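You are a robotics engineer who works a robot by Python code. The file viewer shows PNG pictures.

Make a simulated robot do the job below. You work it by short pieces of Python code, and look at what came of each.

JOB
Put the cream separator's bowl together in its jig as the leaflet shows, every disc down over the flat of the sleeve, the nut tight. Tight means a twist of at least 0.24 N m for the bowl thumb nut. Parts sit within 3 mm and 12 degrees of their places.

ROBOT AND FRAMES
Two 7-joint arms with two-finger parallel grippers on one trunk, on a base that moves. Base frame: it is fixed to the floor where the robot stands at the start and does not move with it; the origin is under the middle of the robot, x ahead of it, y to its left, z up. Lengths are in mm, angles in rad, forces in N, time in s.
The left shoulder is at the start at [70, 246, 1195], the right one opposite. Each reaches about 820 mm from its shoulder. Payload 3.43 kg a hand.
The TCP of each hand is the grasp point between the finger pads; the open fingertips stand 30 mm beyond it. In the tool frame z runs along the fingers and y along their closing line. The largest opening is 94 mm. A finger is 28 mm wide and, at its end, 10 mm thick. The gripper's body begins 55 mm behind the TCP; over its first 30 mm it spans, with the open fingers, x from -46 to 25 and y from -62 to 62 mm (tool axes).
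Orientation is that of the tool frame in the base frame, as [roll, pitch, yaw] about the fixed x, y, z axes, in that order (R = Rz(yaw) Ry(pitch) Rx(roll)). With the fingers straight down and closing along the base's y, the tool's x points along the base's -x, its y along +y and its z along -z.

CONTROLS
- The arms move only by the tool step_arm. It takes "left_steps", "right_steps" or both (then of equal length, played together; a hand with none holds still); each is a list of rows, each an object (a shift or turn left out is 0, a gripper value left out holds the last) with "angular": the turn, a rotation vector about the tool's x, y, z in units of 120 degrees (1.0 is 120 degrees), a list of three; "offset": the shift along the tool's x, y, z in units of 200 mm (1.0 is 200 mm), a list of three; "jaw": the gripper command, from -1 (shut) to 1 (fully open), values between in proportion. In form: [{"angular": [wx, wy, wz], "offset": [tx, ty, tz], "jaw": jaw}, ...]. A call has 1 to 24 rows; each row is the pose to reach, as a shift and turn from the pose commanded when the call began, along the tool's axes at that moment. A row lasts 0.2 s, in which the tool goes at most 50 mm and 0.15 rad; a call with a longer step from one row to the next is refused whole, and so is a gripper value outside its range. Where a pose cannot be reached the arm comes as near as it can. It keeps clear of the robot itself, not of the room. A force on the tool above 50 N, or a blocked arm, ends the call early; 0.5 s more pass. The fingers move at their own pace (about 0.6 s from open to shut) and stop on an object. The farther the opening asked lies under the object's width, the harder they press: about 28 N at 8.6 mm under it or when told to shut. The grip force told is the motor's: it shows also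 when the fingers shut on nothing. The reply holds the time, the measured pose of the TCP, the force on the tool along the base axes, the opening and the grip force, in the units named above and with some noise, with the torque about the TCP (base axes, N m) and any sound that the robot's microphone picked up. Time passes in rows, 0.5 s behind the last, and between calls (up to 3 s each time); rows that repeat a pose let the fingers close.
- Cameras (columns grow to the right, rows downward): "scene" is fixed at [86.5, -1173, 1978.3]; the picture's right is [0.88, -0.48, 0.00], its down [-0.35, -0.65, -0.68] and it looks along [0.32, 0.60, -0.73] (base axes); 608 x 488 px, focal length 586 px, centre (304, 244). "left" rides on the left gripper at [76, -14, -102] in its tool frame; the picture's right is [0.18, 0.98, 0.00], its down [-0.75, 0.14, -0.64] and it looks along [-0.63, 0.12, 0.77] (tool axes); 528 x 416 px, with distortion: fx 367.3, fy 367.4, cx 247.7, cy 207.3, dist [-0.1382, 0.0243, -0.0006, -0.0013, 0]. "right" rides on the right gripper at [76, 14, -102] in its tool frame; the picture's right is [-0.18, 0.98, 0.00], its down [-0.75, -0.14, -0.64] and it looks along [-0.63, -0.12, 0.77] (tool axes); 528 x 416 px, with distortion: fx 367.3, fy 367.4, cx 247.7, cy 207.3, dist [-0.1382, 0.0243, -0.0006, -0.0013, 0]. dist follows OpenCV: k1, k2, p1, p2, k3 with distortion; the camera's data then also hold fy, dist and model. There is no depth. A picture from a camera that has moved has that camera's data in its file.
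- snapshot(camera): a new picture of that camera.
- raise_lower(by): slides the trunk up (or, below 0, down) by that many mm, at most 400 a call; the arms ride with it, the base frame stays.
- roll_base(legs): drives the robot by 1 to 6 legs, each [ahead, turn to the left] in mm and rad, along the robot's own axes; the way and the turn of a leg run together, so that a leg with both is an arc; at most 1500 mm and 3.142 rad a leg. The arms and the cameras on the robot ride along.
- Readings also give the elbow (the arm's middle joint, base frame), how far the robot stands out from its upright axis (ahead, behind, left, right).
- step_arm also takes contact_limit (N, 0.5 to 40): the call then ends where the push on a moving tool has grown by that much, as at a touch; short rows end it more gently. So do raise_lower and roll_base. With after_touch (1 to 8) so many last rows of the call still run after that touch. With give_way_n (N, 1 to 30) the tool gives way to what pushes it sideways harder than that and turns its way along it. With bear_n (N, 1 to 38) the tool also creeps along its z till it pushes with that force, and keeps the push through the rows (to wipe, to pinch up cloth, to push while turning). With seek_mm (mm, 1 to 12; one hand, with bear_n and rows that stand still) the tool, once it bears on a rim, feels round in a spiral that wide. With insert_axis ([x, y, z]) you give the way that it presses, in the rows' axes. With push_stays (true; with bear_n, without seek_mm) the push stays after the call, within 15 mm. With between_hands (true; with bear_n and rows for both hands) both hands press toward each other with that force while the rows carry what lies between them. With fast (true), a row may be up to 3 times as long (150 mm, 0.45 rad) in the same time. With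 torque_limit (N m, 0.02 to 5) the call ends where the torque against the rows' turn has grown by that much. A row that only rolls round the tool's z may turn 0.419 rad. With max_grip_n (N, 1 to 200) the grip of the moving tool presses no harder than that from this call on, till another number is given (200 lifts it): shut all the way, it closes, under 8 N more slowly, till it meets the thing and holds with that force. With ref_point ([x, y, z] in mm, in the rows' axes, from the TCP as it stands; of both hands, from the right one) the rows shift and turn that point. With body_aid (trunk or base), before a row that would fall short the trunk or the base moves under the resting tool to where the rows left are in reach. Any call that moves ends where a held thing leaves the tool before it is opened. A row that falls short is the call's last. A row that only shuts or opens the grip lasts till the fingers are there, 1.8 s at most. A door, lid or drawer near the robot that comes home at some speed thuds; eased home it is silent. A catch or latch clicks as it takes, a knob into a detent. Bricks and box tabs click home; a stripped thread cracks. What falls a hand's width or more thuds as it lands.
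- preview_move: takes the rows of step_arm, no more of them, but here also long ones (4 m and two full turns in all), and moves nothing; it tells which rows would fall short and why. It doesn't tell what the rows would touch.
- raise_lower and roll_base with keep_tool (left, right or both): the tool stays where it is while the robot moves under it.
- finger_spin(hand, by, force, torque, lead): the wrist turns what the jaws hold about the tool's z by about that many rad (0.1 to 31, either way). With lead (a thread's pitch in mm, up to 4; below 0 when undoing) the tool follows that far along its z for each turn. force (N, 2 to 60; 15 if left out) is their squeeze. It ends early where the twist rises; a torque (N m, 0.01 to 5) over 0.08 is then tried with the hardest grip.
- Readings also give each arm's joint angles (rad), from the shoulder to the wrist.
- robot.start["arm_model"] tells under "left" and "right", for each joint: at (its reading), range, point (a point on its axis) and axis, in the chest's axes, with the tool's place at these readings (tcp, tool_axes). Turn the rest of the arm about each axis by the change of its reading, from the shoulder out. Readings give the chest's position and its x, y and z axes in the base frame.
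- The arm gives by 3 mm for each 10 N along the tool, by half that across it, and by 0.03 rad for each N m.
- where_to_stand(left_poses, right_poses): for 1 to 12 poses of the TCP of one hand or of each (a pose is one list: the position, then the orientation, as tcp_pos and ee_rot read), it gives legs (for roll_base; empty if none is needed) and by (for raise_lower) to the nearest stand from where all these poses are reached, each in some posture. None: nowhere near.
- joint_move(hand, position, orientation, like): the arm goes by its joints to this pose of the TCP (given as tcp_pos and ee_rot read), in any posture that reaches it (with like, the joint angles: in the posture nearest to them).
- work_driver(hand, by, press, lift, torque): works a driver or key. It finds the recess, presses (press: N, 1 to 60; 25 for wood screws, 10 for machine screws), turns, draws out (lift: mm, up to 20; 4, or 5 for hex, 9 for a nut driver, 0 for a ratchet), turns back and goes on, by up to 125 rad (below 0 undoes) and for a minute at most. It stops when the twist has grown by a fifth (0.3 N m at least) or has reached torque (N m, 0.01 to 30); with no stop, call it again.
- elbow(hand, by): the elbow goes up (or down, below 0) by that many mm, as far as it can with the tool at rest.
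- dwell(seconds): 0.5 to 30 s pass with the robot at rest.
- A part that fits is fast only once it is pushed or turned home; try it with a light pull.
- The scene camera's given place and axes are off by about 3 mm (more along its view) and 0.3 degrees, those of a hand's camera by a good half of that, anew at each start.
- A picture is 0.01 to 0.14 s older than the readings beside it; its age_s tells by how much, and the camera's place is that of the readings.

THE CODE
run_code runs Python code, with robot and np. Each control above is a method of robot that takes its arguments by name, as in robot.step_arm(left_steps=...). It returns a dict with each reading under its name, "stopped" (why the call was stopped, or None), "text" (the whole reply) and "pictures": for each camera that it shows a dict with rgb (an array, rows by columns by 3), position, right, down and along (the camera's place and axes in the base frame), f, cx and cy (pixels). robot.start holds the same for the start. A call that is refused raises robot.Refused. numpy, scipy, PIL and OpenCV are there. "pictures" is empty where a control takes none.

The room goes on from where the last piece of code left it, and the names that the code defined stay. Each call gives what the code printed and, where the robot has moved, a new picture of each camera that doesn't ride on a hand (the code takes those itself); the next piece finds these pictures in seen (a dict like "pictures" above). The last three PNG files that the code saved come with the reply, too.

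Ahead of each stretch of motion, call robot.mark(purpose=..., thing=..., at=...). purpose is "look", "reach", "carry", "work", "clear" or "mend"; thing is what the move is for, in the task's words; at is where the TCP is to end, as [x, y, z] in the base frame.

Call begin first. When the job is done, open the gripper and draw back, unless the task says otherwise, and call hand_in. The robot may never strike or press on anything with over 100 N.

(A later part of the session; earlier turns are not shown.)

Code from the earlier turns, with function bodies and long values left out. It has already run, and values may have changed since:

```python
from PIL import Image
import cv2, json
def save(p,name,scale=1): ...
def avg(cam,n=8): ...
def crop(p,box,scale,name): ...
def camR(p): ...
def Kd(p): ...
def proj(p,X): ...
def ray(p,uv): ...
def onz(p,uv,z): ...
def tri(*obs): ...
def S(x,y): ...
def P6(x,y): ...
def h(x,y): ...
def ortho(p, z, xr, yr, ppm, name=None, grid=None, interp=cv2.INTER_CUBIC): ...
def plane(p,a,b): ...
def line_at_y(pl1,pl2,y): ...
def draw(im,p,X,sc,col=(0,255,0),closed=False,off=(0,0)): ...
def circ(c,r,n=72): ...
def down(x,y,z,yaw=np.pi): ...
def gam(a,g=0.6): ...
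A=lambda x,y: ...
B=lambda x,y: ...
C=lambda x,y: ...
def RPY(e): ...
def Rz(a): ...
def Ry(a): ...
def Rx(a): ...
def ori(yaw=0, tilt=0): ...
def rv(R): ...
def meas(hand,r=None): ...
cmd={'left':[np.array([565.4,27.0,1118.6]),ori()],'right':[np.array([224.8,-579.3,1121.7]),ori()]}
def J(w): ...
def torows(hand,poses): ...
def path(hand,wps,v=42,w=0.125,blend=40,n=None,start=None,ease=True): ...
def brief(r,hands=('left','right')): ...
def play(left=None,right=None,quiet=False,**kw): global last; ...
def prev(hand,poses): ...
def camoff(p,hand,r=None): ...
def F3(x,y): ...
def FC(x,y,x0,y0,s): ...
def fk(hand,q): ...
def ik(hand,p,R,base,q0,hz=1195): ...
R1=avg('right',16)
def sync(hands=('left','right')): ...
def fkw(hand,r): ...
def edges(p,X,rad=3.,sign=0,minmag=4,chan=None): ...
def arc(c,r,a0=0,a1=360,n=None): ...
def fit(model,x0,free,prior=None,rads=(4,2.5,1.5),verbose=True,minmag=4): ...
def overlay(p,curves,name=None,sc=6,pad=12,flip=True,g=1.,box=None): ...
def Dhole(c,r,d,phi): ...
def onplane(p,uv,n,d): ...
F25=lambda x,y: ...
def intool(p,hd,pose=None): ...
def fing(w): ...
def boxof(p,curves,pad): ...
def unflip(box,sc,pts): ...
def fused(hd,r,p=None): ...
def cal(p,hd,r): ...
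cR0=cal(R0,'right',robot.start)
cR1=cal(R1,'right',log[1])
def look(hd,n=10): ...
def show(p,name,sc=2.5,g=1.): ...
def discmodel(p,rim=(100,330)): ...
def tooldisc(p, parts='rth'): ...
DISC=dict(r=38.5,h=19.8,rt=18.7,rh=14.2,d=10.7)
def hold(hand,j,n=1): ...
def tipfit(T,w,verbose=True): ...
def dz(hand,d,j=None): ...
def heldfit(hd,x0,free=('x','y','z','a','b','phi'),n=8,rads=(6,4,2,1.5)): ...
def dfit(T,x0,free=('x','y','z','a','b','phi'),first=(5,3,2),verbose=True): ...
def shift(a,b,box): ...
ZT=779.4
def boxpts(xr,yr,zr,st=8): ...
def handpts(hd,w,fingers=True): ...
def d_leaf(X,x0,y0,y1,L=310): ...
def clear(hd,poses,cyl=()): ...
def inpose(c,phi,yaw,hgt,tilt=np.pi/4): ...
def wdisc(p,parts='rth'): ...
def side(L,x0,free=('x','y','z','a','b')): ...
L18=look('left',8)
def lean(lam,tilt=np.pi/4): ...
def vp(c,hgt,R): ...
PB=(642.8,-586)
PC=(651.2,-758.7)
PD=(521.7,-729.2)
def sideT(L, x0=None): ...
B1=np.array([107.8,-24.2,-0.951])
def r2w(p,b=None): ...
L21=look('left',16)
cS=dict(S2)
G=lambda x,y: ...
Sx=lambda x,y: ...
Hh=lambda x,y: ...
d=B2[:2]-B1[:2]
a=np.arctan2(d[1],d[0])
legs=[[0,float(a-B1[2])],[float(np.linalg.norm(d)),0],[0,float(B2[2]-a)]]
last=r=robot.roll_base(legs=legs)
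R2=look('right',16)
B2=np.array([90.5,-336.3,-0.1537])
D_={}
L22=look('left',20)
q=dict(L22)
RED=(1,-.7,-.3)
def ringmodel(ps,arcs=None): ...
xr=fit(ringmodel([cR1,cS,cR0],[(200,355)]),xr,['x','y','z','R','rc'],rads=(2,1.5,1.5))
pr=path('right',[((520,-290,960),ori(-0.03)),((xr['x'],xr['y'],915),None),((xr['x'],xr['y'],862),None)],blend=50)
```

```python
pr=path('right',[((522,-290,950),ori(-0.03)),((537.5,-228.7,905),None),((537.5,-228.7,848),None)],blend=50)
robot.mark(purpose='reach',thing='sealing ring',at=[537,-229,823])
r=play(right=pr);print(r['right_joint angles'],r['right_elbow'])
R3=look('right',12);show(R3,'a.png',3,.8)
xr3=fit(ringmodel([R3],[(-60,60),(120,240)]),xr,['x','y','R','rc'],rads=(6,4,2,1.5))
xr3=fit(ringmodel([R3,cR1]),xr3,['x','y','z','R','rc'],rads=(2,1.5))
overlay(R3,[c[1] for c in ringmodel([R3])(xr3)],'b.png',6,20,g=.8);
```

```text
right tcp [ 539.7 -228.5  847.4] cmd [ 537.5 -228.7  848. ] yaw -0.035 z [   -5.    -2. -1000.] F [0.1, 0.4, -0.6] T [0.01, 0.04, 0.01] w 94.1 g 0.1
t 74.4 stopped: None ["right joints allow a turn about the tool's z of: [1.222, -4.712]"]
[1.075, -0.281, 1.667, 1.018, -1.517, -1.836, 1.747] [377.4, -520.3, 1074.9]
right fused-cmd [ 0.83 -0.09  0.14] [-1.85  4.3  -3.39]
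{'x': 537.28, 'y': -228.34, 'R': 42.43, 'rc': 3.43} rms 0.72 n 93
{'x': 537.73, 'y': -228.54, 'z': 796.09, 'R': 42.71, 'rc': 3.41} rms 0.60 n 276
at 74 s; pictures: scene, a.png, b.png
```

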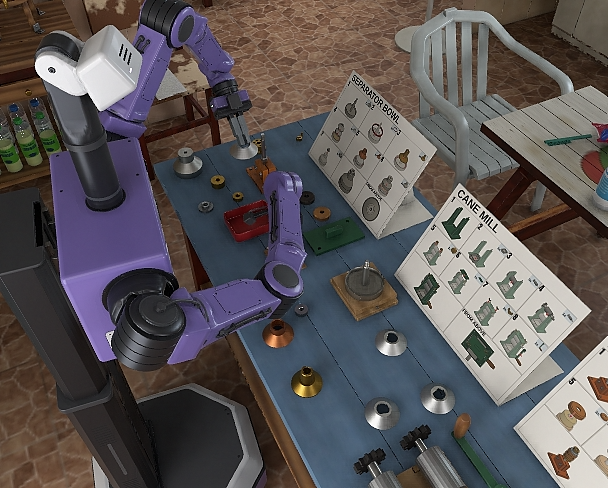

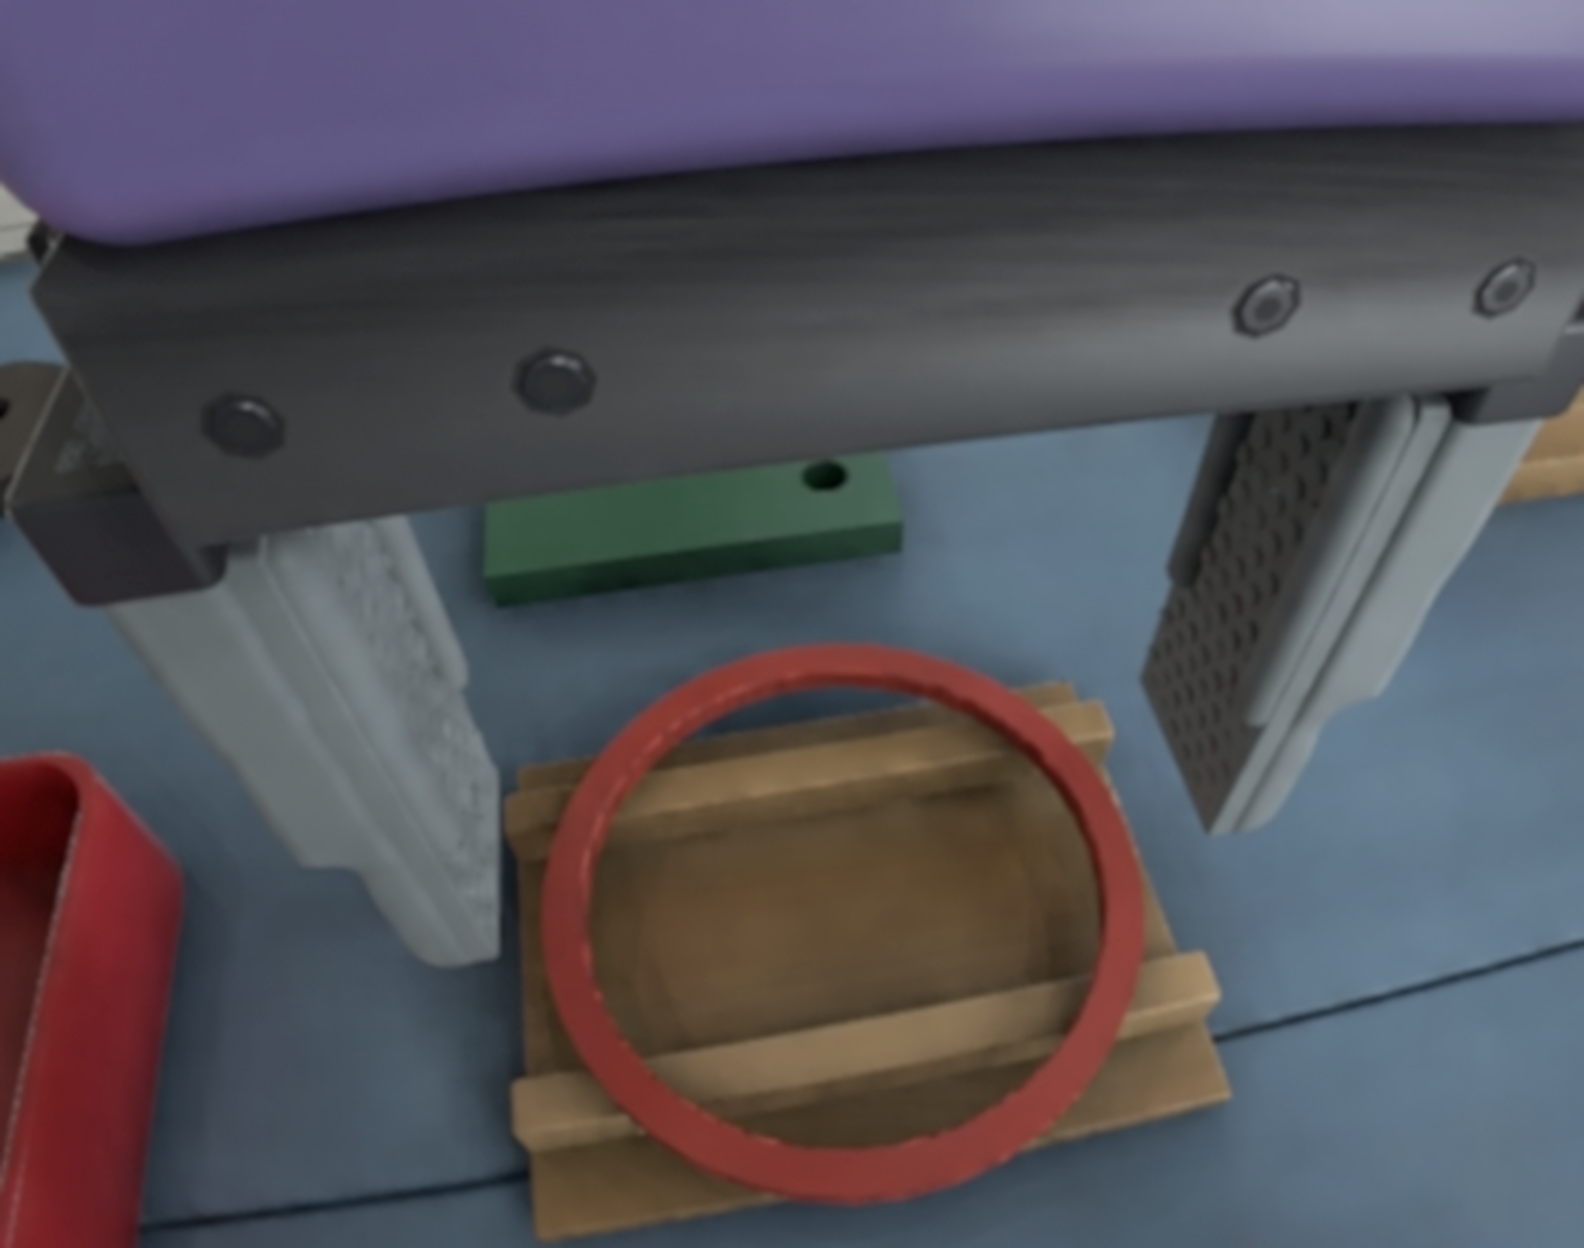

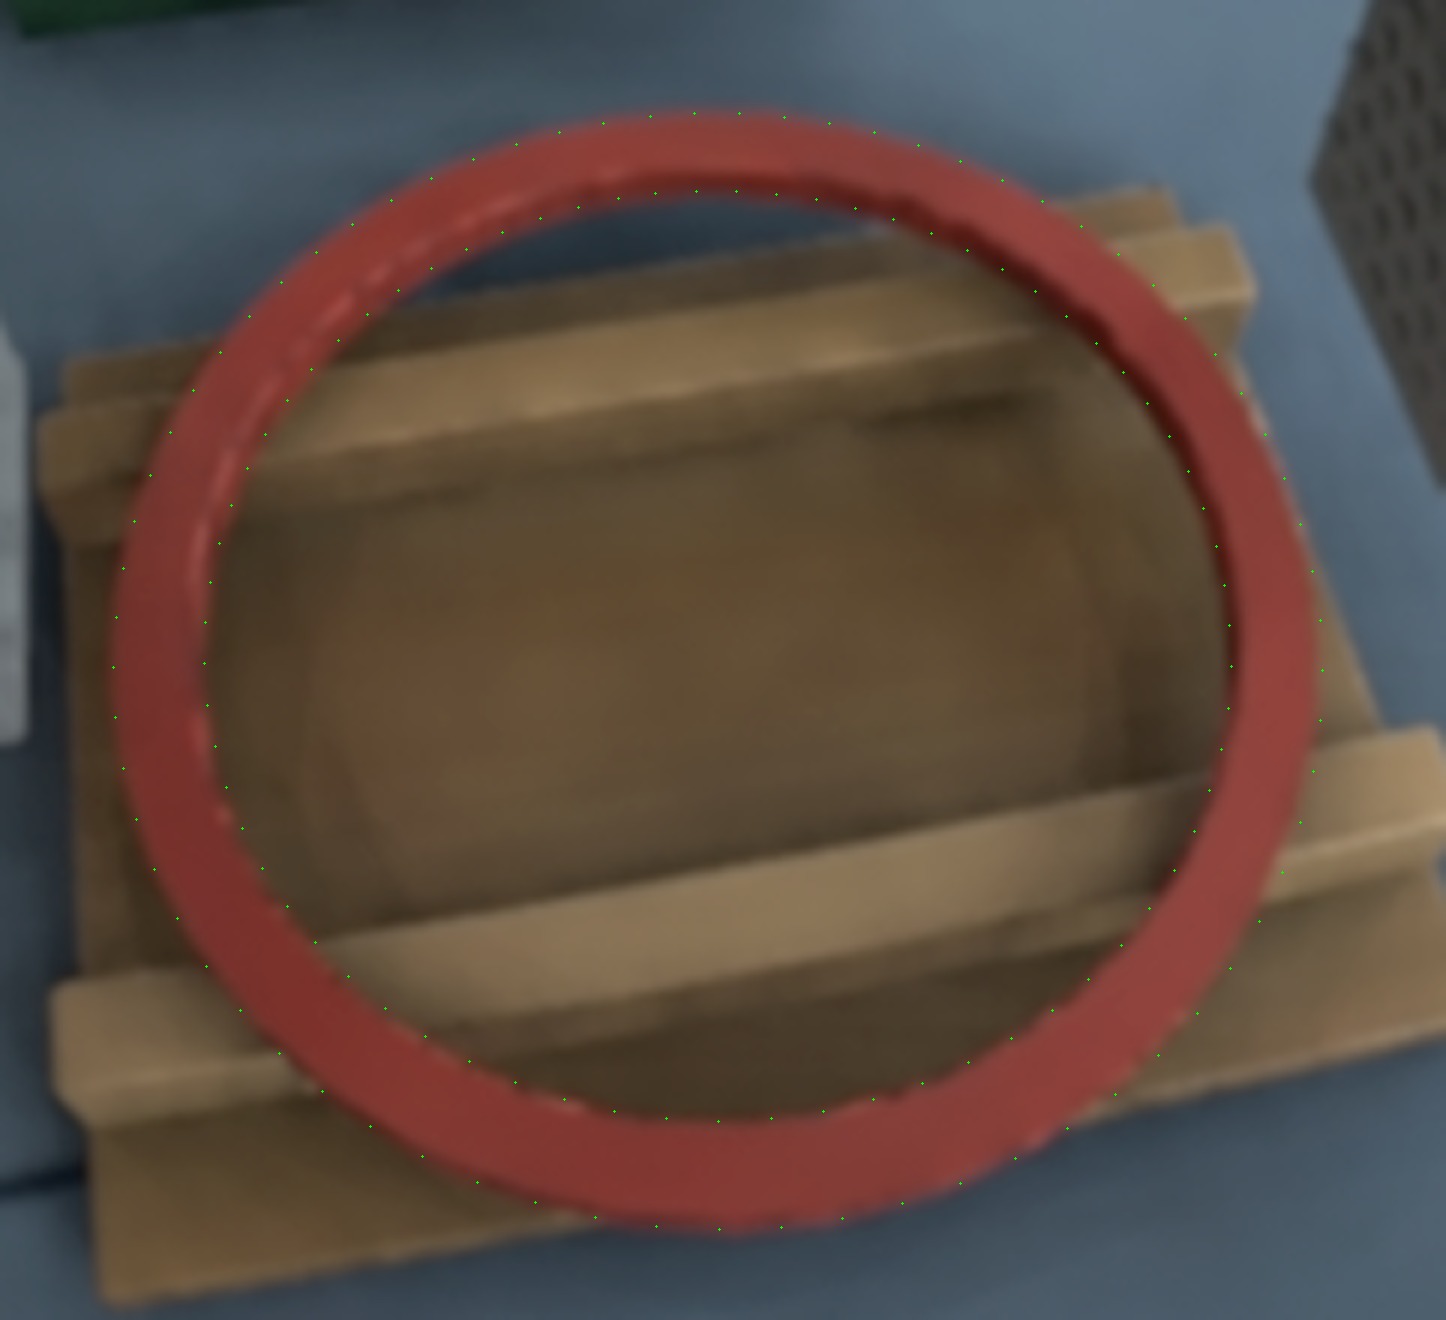

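```python
def ring2(ps):
    def m(x):
        out=[]
        for p in ps:
            top=(x['x'],x['y'],x['z']);bot=(x['x'],x['y'],x['z']-x['t'])
            for r_,outer in ((x['ro'],1),(x['ri'],0)):
                Tt=arc(top,r_,0,355);Bb=arc(bot,r_,0,355);rad_=Tt[:,:2]-top[:2]
                faces=((p['position'][:2]-Tt[:,:2])*rad_).sum(1)>0   # outer wall visible here
                vis=x.setdefault('vis',{}).setdefault((id(p),outer),faces if outer else ~faces)
                out.append((p,np.where(vis[:,None],Bb,Tt),dict(chan=RED)))
        return out
    return m
xg=dict(x=537.7,y=-228.5,z=798,t=4,ro=45.8,ri=39.5)
xg=fit(ring2([R3]),xg,['x','y','t','ro','ri'],rads=(3,2,1.5))
xg2=fit(ring2([R3,cR1]),xg,['x','y','z','t','ro','ri'],rads=(2,1.5))
Pn,Rn=R3['pose'];print('ring centre in tool',Rn.T@([xg['x'],xg['y'],xg['z']]-Pn))
tipfit(intool(R3,'right'),94);tipfit(intool(R2,'right'),94);tipfit(intool(R1,'right'),94)
print(onz(R3,[F3(510,793),F3(1103,703),F3(510,832),F3(1112,738),F3(515,1085),F3(1200,955),F3(520,1120),F3(1220,990)],794))
```

```text
{'x': 537.83, 'y': -228.35, 't': 4.8, 'ro': 45.7, 'ri': 39.77} rms 0.39 n 132
{'x': 537.97, 'y': -228.46, 'z': 797.77, 't': 4.77, 'ro': 45.77, 'ri': 39.83} rms 0.40 n 274
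ring centre in tool [ 0.3   0.53 50.14]
{'yp': 47.73, 'ym': -47.55} rms 0.11 n 24
{'yp': 47.88, 'ym': -47.51} rms 0.51 n 24
{'yp': 47.67, 'ym': -47.54} rms 0.12 n 24
[[ 566.44 -178.01  794.  ]
 [ 562.68 -280.68  794.  ]
 [ 558.99 -177.72  794.  ]
 [ 555.36 -279.52  794.  ]
 [ 517.7  -176.4   794.  ]
 [ 515.06 -278.39  794.  ]
 [ 512.65 -176.78  794.  ]
 [ 509.15 -279.12  794.  ]]
at 74 s; pictures: none, as the robot has not moved
```

```python
def toolmove(hd,d): return cmd[hd][0]+cmd[hd][1]@np.array(d,float)
tg=toolmove('right',(0.3,0.45,25.3));P0=cmd['right'][0].copy();Rt=cmd['right'][1]
r=play(right=[(P0+(tg-P0)*f,Rt,1) for f in (.2,.4,.6,.75,.88,1)],contact_limit=3)
if not r['stopped']:
    r=play(right=hold('right',J(84)))
    R4=look('right',8);show(R4,'a.png',2.5,.8)
```

```text
right tcp [ 537.5 -228.1  822. ] cmd [ 537.21 -228.24  822.7 ] yaw -0.035 z [   -5.    -1. -1000.] F [-1.1, 0.1, -0.1] T [0.01, -0.02, -0.01] w 94.1 g 0.0
t 76.3 stopped: None ["right joints allow a turn about the tool's z of: [1.222, -4.538]"]
right tcp [ 537.8 -227.8  821.9] cmd [ 537.21 -228.24  822.7 ] yaw -0.035 z [   -5.    -1. -1000.] F [-0.3, -0.3, 1.2] T [0.02, 0.07, 0.02] w 90.2 g 17.0
t 77.2 stopped: None ["right joints allow a turn about the tool's z of: [1.222, -4.538]"]
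right fused-cmd [ 0.53 -0.23 -1.42] [-1.27  4.36 -3.79]
at 77 s; pictures: scene, a.png
```

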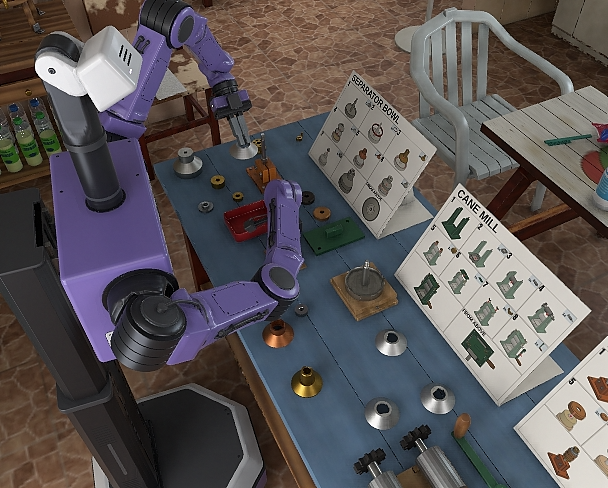

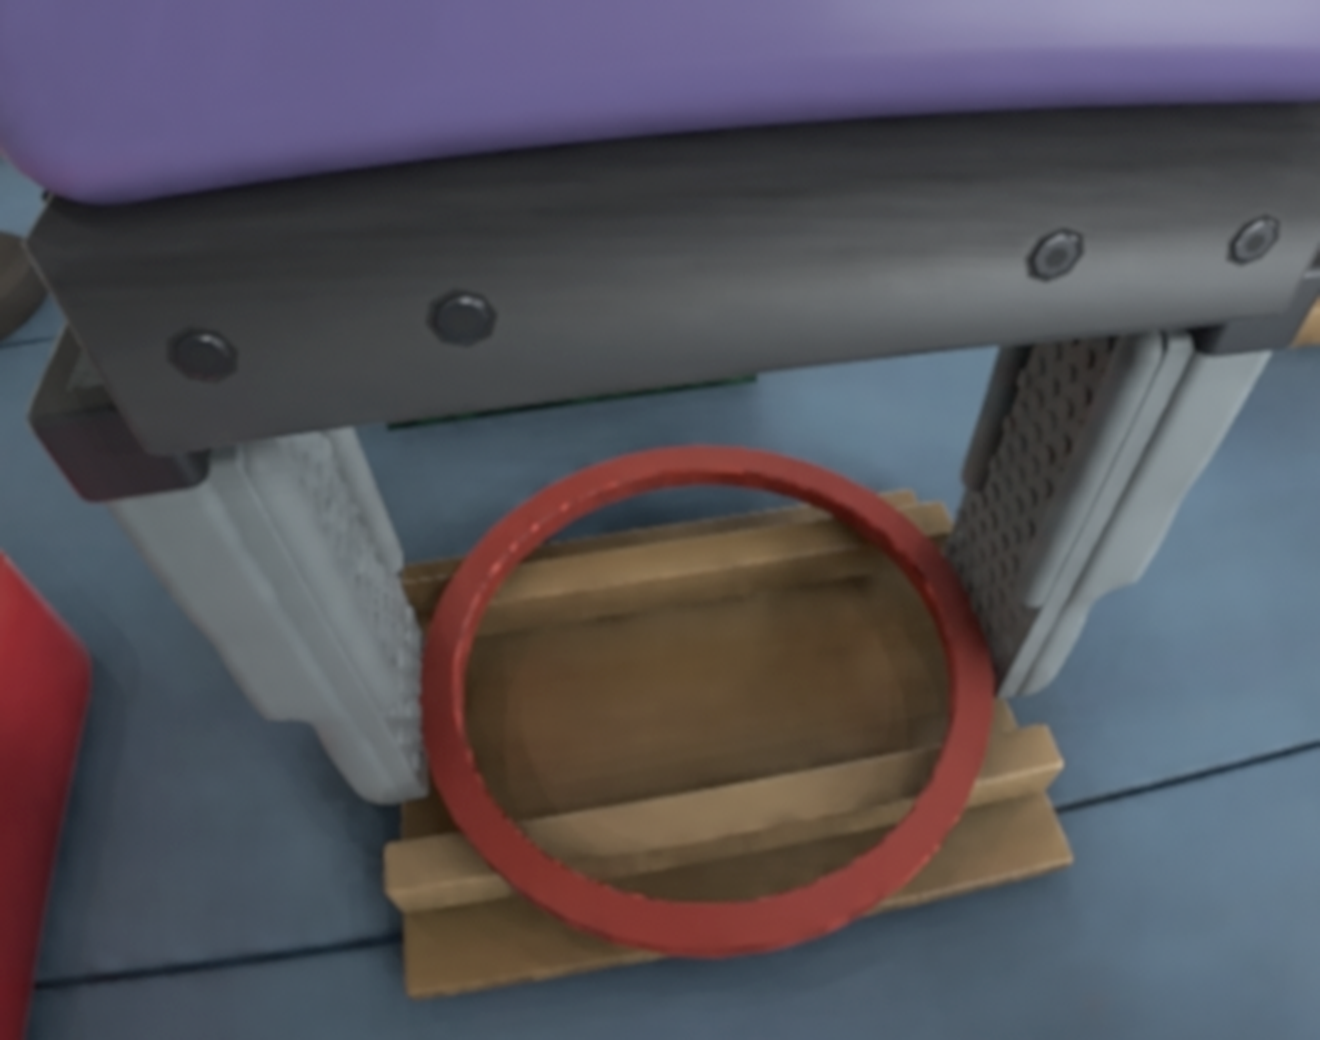

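```python
Rt=ori(-0.03)
pr=path('right',[((540,-233,905),None,None),((612,-352,962),None),((661,-427,962),None),((661,-427,880),None)],v=40,blend=35)
print(len(pr),[ (round(np.hypot(p[0]-661,p[1]+427)),round(p[2]-30)) for p,R,j in pr])
robot.mark(purpose='carry',thing='sealing ring',at=[661,-427,858])
r=play(right=pr);print(r['right_joint angles'],r['right_elbow'])
R5=look('right',16);show(R5,'a.png',3,.8)
```

```text
12 [(233, 811), (231, 844), (215, 876), (184, 893), (150, 907), (116, 921), (81, 930), (44, 932), (10, 924), (0, 890), (0, 863), (0, 850)]
right tcp [ 660.8 -427.8  878.5] cmd [ 661. -427.  880.] yaw -0.032 z [    2.    -3. -1000.] F [1.0, -0.5, 0.4] T [0.0, 0.01, -0.02] w 90.2 g 16.7
t 80.4 stopped: None ["right joints allow a turn about the tool's z of: [1.571, -4.363]"]
[1.136, 0.066, 1.906, 0.993, -1.482, -1.908, 1.346] [387.9, -622.0, 1083.8]
right fused-cmd [ 0.54 -0.35 -1.36] [-1.62 -0.86 -2.36]
at 80 s; pictures: scene, a.png
```

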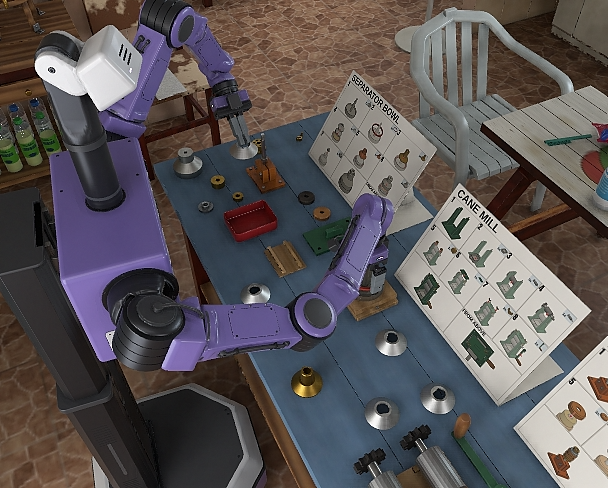

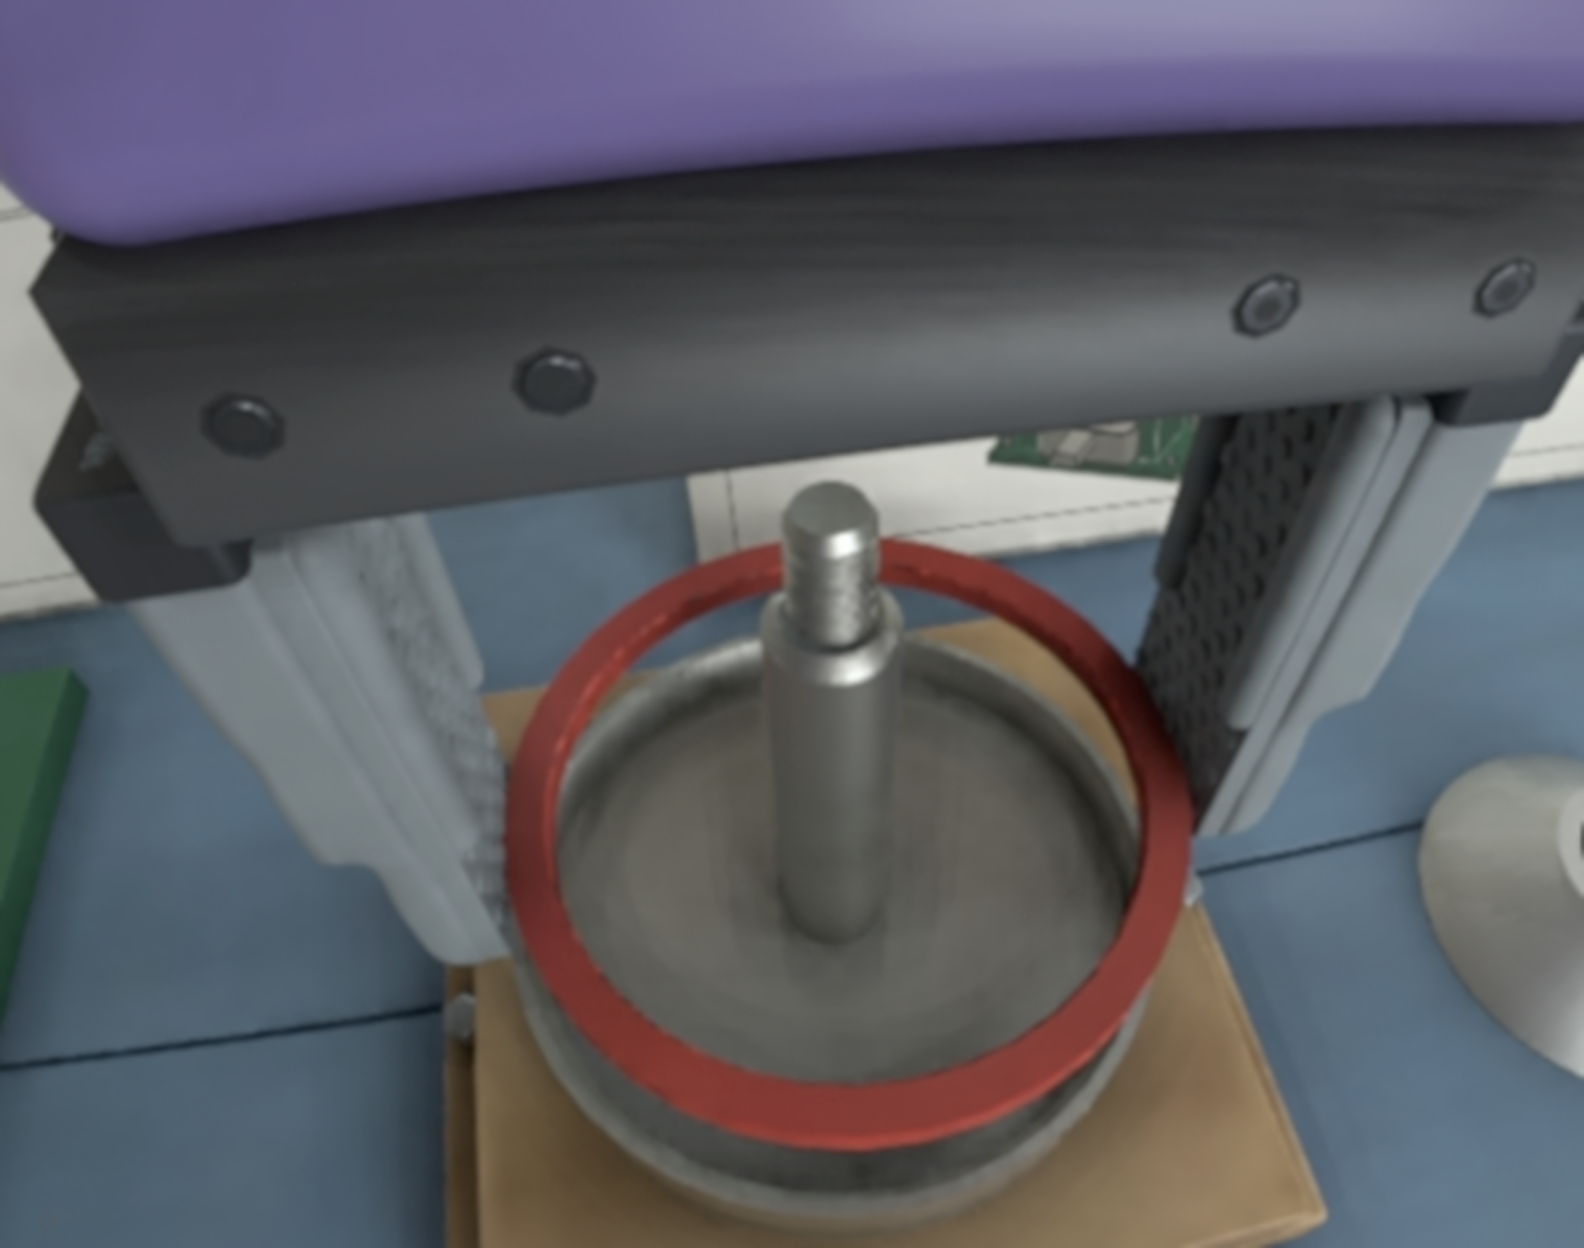

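```python
def sil(p,c,r_,z0,z1,n=12):
    d=np.array([c[0]-p['position'][0],c[1]-p['position'][1]]);L=np.linalg.norm(d);d/=L;t=np.array([-d[1],d[0]]);s=r_/L
    return [np.c_[np.tile(np.array(c[:2])+r_*(k*np.sqrt(1-s*s)*t-s*d),(n,1)),np.linspace(z0,z1,n)] for k in (1,-1)]
def moved(p,d): q=dict(p);q['position']=p['position']+np.array(d,float);return q
def az(p,c): return np.degrees(np.arctan2(p['position'][1]-c[1],p['position'][0]-c[0]))
def jigm(x):
    c=(x['x'],x['y']);out=[];a=171.
    out+=[(R5,s,dict(minmag=3)) for s in sil(R5,c,x['rs'],835,x['z2']-6)+sil(R5,c,x['rt'],x['z2']+6,x['z3']-3,6)]
    out.append((R5,arc((*c,x['z3']-.5),x['rt']-.3,a+110,a+250)))
    out.append((R5,arc((*c,x['z0']),x['rs'],a-50,a+50),dict(minmag=2)))
    out+=[(R5,arc((*c,x['z1']),x['ro'],a0,a1)) for a0,a1 in ((15,55),(-50,-15))]
    out.append((R5,arc((*c,x['z1']),x['ri'],a-35,a+35),dict(rad=2)))
    Lq=moved(L21,(x['lx'],0,x['lz']))
    out+=[(Lq,s,dict(minmag=3)) for s in sil(Lq,c,x['rs'],860,x['z2']-3)+sil(Lq,c,x['rt'],x['z2']+4,x['z3']-2,5)]
    out+=[(Lq,arc((*c,x['z3']-.5),x['rt']-.3,-150,-30,8)),(Lq,arc((*c,x['z0']),x['rs'],50,130,8)),(Lq,arc((*c,x['z1']),x['ro'],-160,-105)),(Lq,arc((*c,x['z1']),x['ro'],-50,-20))]
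    return out
xj=dict(x=661,y=-427,rs=7,rt=4.7,z0=818.3,z1=826,z2=887,z3=904.5,ro=49.5,ri=48,lx=0,lz=0)
Image.fromarray(np.hstack([ortho(R5,z,(600,725),(-490,-365),6,None,10) for z in (818,826)])).save('b.png')
overlay(R5,[c[1] for c in jigm(xj) if c[0] is R5],'a.png',6,15,g=.8);
```

```text
at 80 s; pictures: b.png, a.png
```

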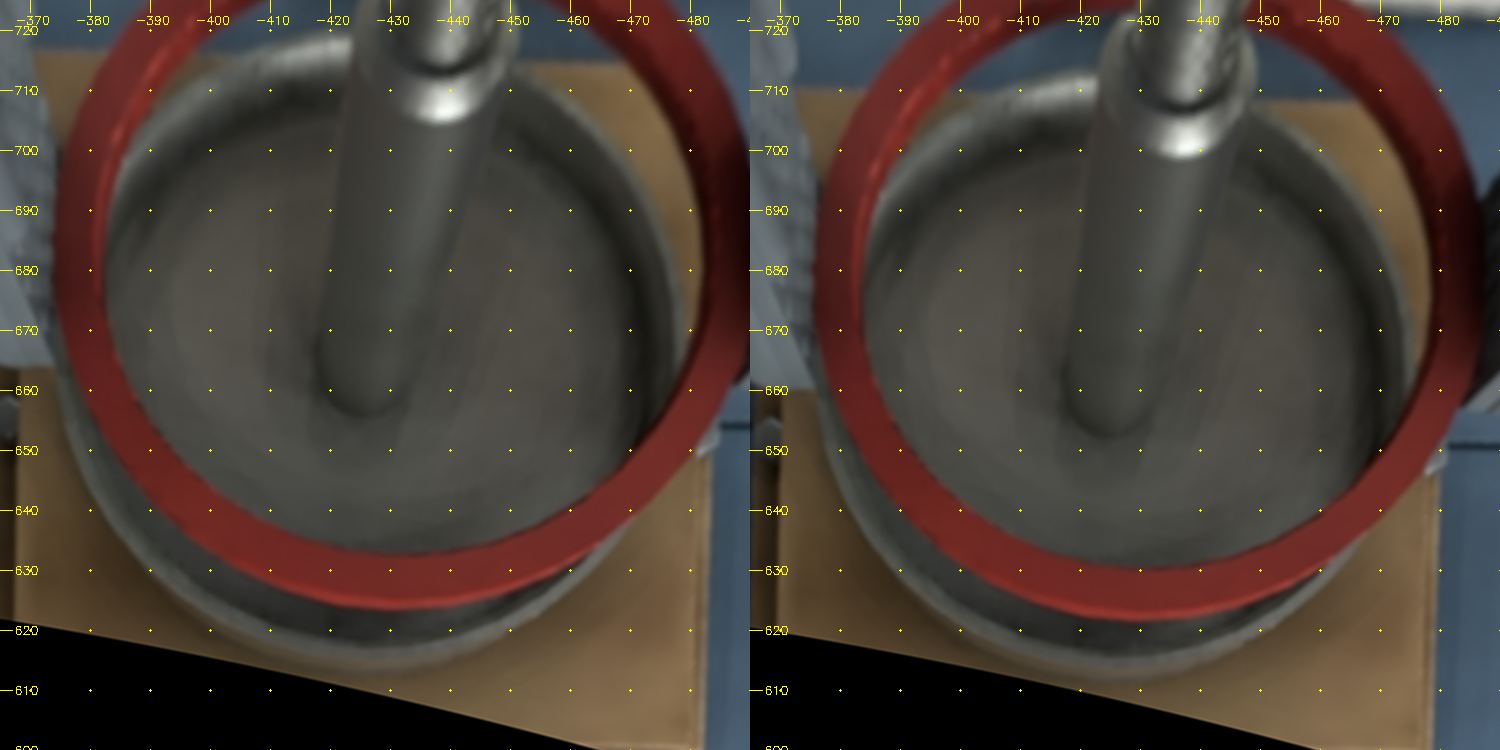

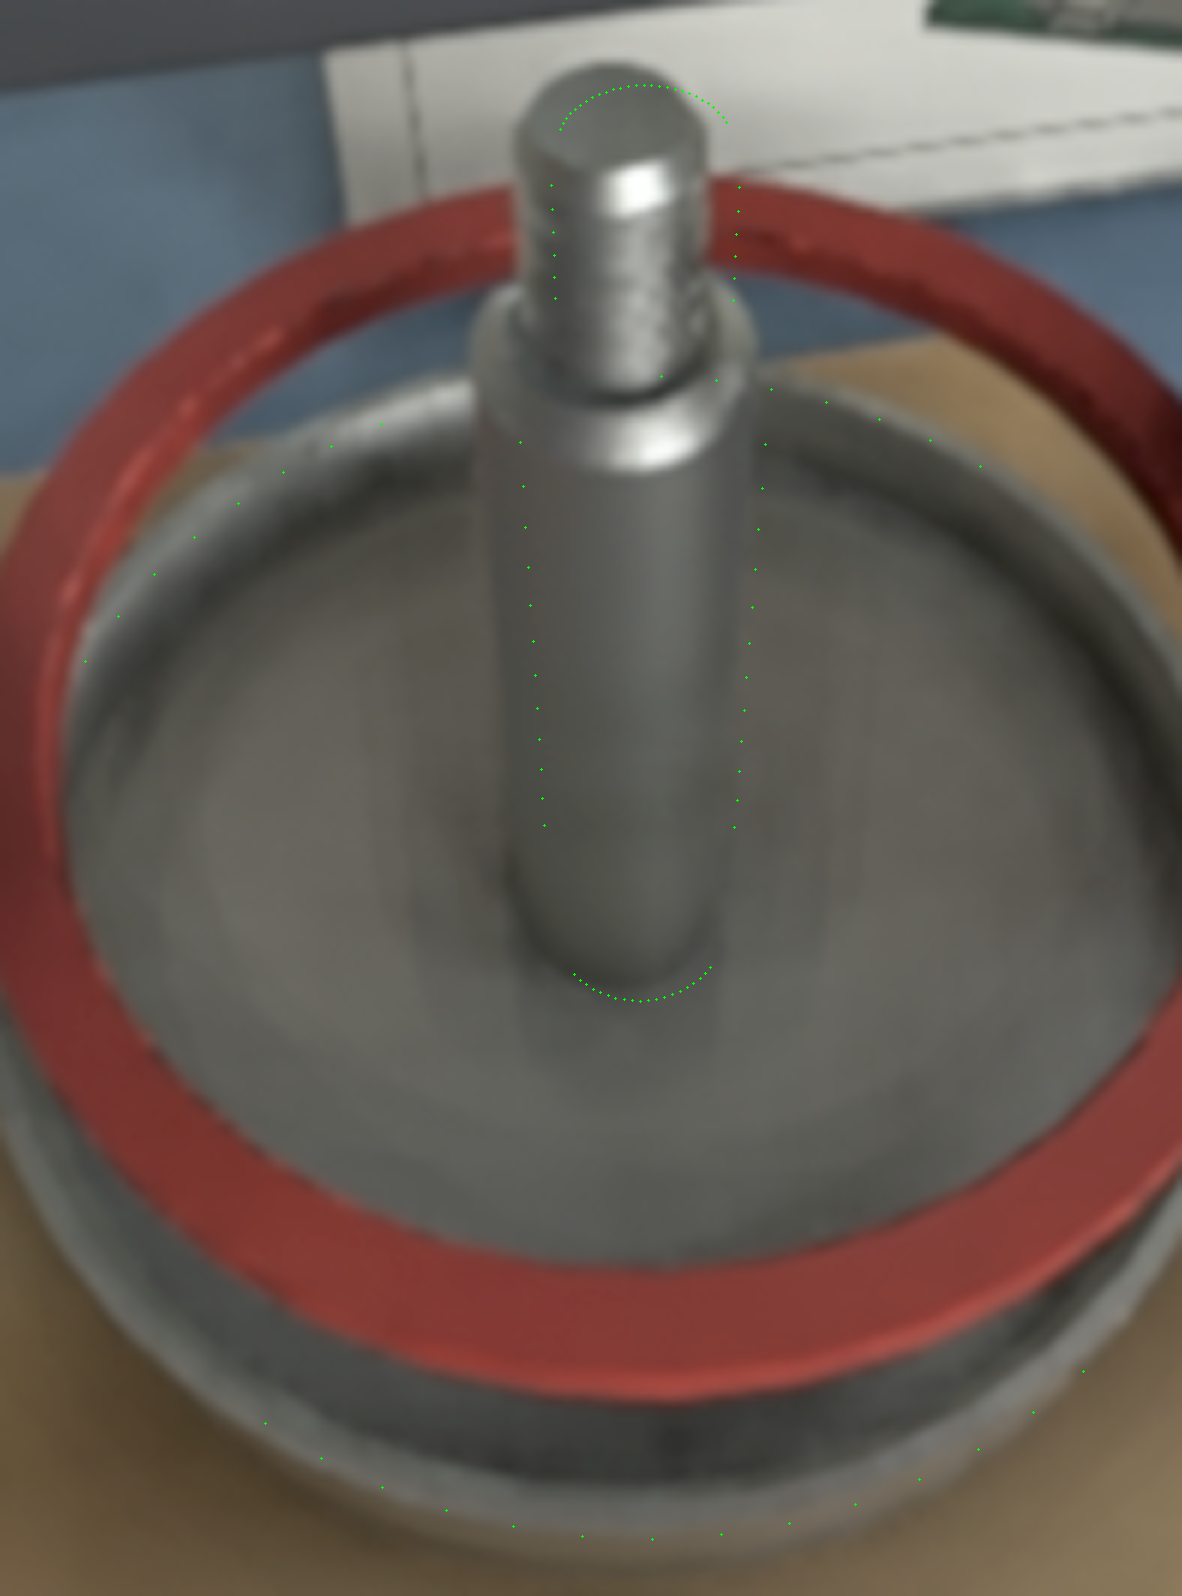

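```python
xj=dict(x=662.8,y=-425.6,rs=7.6,rt=4.9,z0=818.3,z1=826,z2=887,z3=904.3,ro=49.8,ri=48,lx=2,lz=0)
xj=fit(jigm,xj,list(xj),prior=dict(lx=(0,2),lz=(0,1.5)),rads=(3,2,1.5))
overlay(R5,[c[1] for c in jigm(xj) if c[0] is R5],'a.png',5,15,g=.8)
overlay(moved(L21,(xj['lx'],0,xj['lz'])),[c[1] for c in jigm(xj) if c[0] is not R5],'b.png',9,15,g=.8)
Pn,Rn=R5['pose'];c0=Pn+Rn@[0,0,25]
xq=fit(ring2([R5]),dict(x=c0[0],y=c0[1],z=c0[2],t=4.8,ro=45.7,ri=39.8),['x','y','z'],rads=(3,2,1.5));print('ring in tool',Rn.T@([xq['x'],xq['y'],xq['z']]-Pn),Pn)
```

```text
{'x': 660.77, 'y': -425.17, 'rs': 7.61, 'rt': 4.4, 'z0': 822.9, 'z1': 832.38, 'z2': 985.46, 'z3': 906.85, 'ro': 46.48, 'ri': 46.44, 'lx': 0.06, 'lz': 3.53} rms 0.65 n 125
{'x': 661.65, 'y': -427.36, 'z': 855.25} rms 0.48 n 124
ring in tool [-0.09  0.03 23.4 ] [ 661.54 -427.35  878.64]
at 80 s; pictures: b.png
```

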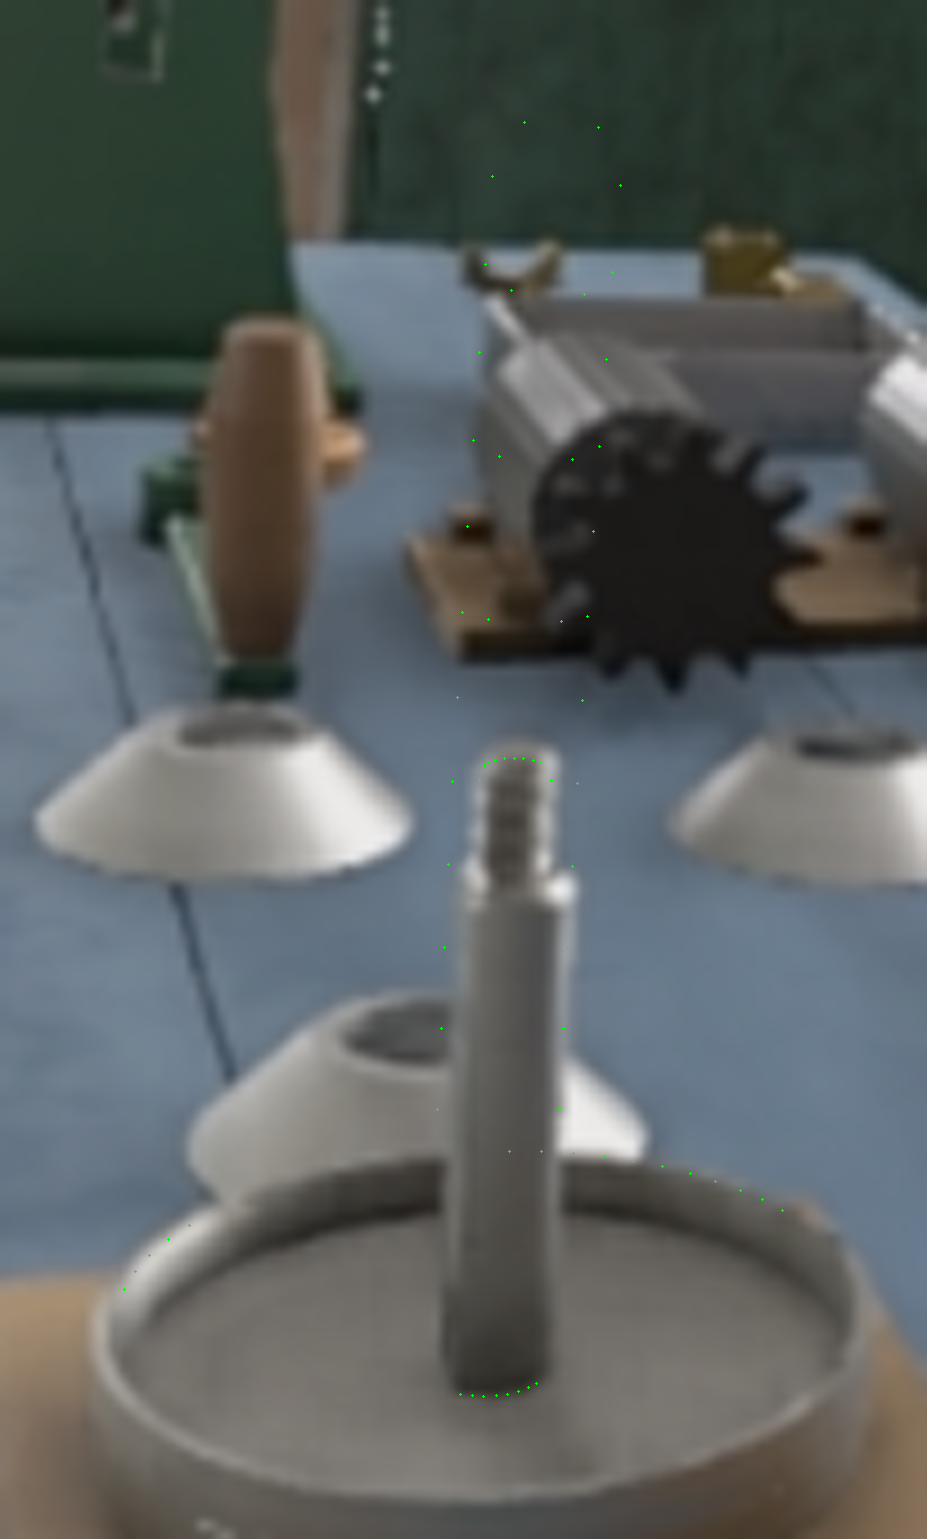

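```python
def jigR(p,x,a=171.,rim=((15,55),(-50,-15))):
    c=(x['x'],x['y'])
    out=[(p,s,dict(minmag=3)) for s in sil(p,c,x['rs'],868,884,8)+sil(p,c,x['rt'],893,901,6)]
    out.append((p,arc((*c,x['z3']-1),x['rt'],a+100,a+260)))
    out+=[(p,arc((*c,x['z1']),x['ro'],a0,a1)) for a0,a1 in rim]
    out.append((p,arc((*c,x['z1']),x['ro']-x['tw'],a-35,a+35),dict(rad=2)))
    out.append((p,arc((*c,x['z1']),x['ro'],a-40,a+40),dict(rad=1.5,chan=(-1,0,1),minmag=2)))
    return out
def jigm(x):
    c=(x['x'],x['y']);out=jigR(R5,x)
    Lq=moved(L21,(x['lx'],0,x['lz']))
    out+=[(Lq,s,dict(minmag=3)) for s in sil(Lq,c,x['rs'],865,884)+sil(Lq,c,x['rt'],891,902,5)]
    out+=[(Lq,arc((*c,x['z3']-1),x['rt'],-150,-30,8)),(Lq,arc((*c,x['z1']),x['ro'],-175,-105)),(Lq,arc((*c,x['z1']),x['ro'],-75,-5))]
    Rq=moved(R2,(x['qx'],x['qy'],0));out+=[(Rq,arc((*c,x['z1']),x['ro'],45,110))]
    Rq=moved(R1,(0,0,0))
    return out
xj=dict(x=662.8,y=-425.6,rs=7.6,rt=4.9,z1=826,z3=904.3,ro=49.8,tw=1.8,lx=2,lz=0,qx=0,qy=0)
xj=fit(jigm,xj,list(xj),prior=dict(lx=(0,2),lz=(0,1),qx=(0,1),qy=(0,1),z1=(826,2)),rads=(2.5,2,1.5))
overlay(R5,[c[1] for c in jigR(R5,xj)],'a.png',5,15,g=.8)
overlay(moved(L21,(xj['lx'],0,xj['lz'])),[c[1] for c in jigm(xj)[9:-1]],'b.png',9,15,g=.8);
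```

```text
{'x': 659.57, 'y': -424.86, 'rs': 7.41, 'rt': 3.94, 'z1': 833.71, 'z3': 908.67, 'ro': 47.23, 'tw': 1.7, 'lx': -1.16, 'lz': 4.97, 'qx': -3.22, 'qy': 4.75} rms 0.79 n 156
at 80 s; pictures: a.png, b.png
```

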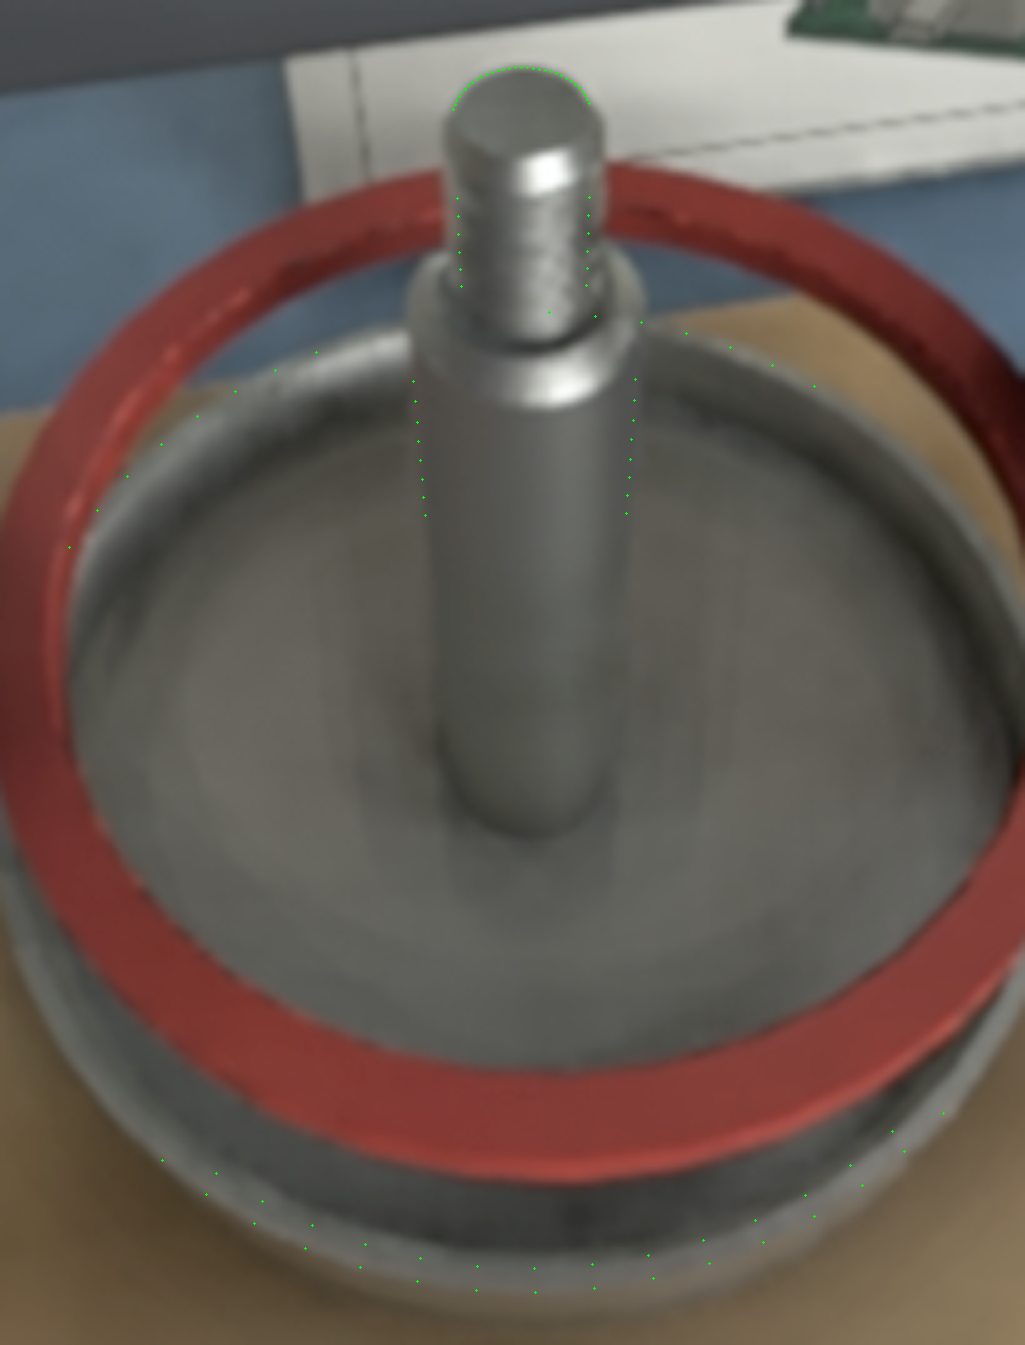

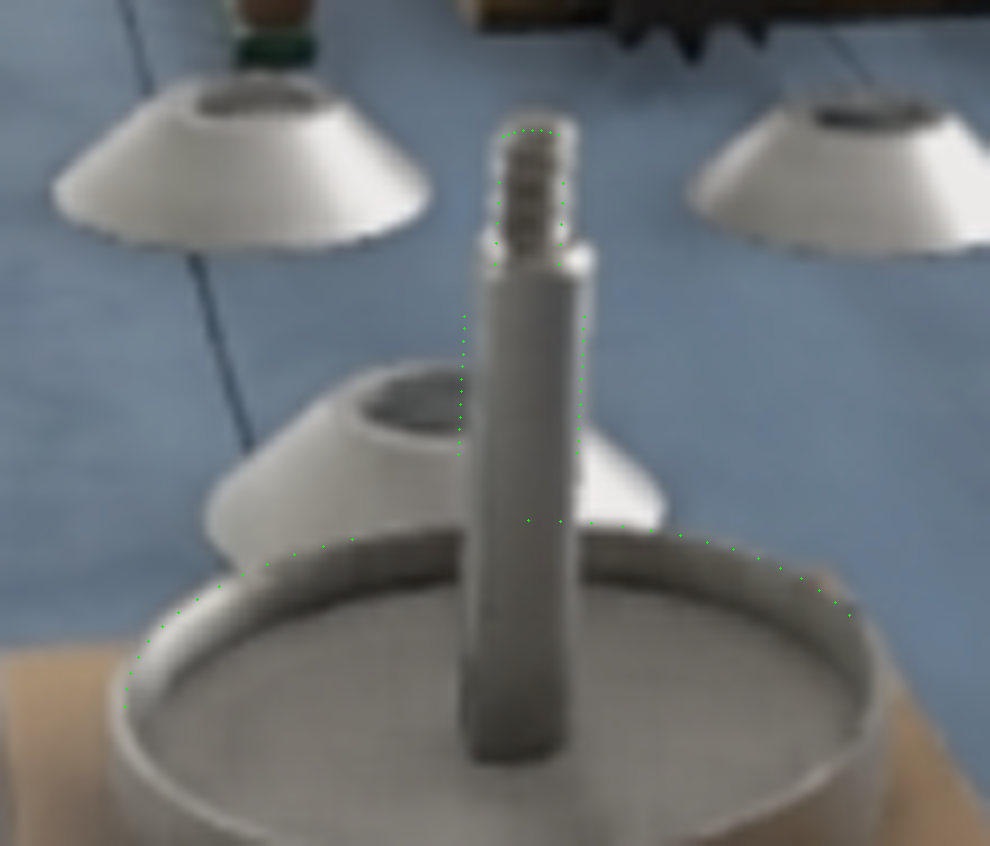

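```python
def circfit(P):
    A_=np.c_[2*P[:,:2],np.ones(len(P))];s=np.linalg.lstsq(A_,(P[:,:2]**2).sum(1),rcond=None)[0];r_=np.sqrt(s[2]+s[0]**2+s[1]**2)
    return np.r_[s[:2],r_,np.std(np.linalg.norm(P[:,:2]-s[:2],axis=1))]
pL=[G(226,715),G(1003,680),G(300,597),G(500,527),G(750,526),G(900,567),G(400,858),G(620,875),G(850,833)]
bx=boxof(R5,[c[1] for c in jigR(R5,xj)],15);pR=unflip(bx,5,[(316,360),(200,423),(100,518),(700,333),(810,383),(950,502),(530,1291),(360,1266),(160,1163),(720,1262),(900,1158),(30,960)])
for z in (824,826,828): print(z,'L21',circfit(onz(L21,pL,z)),'R5',circfit(onz(R5,pR,z)))
print('block corners',tri((R5,F3(1325,1215)),(R2,F3(0,0)))[0] if 0 else '')
print(tri((R5,F3(480,696)),(R1,F3(1058,493))),tri((R1,F3(1103,683)),(R2,F3(120,929))))
```

```text
824 L21 [ 659.59 -432.59   50.43    0.51] R5 [ 664.15 -426.37   50.17    0.36]
826 L21 [ 660.44 -428.81   49.98    0.5 ] R5 [ 663.15 -426.15   49.52    0.36]
828 L21 [ 661.3  -425.03   49.54    0.5 ] R5 [ 662.15 -425.93   48.88    0.35]
block corners 
(array([ 719.88, -369.21,  815.7 ]), [1.8553731552574266, 0.6903655030775574]) (array([ 607.19, -365.94,  807.93]), [0.5626556832230858, 0.6315055158593789])
at 80 s; pictures: none, as the robot has not moved
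```

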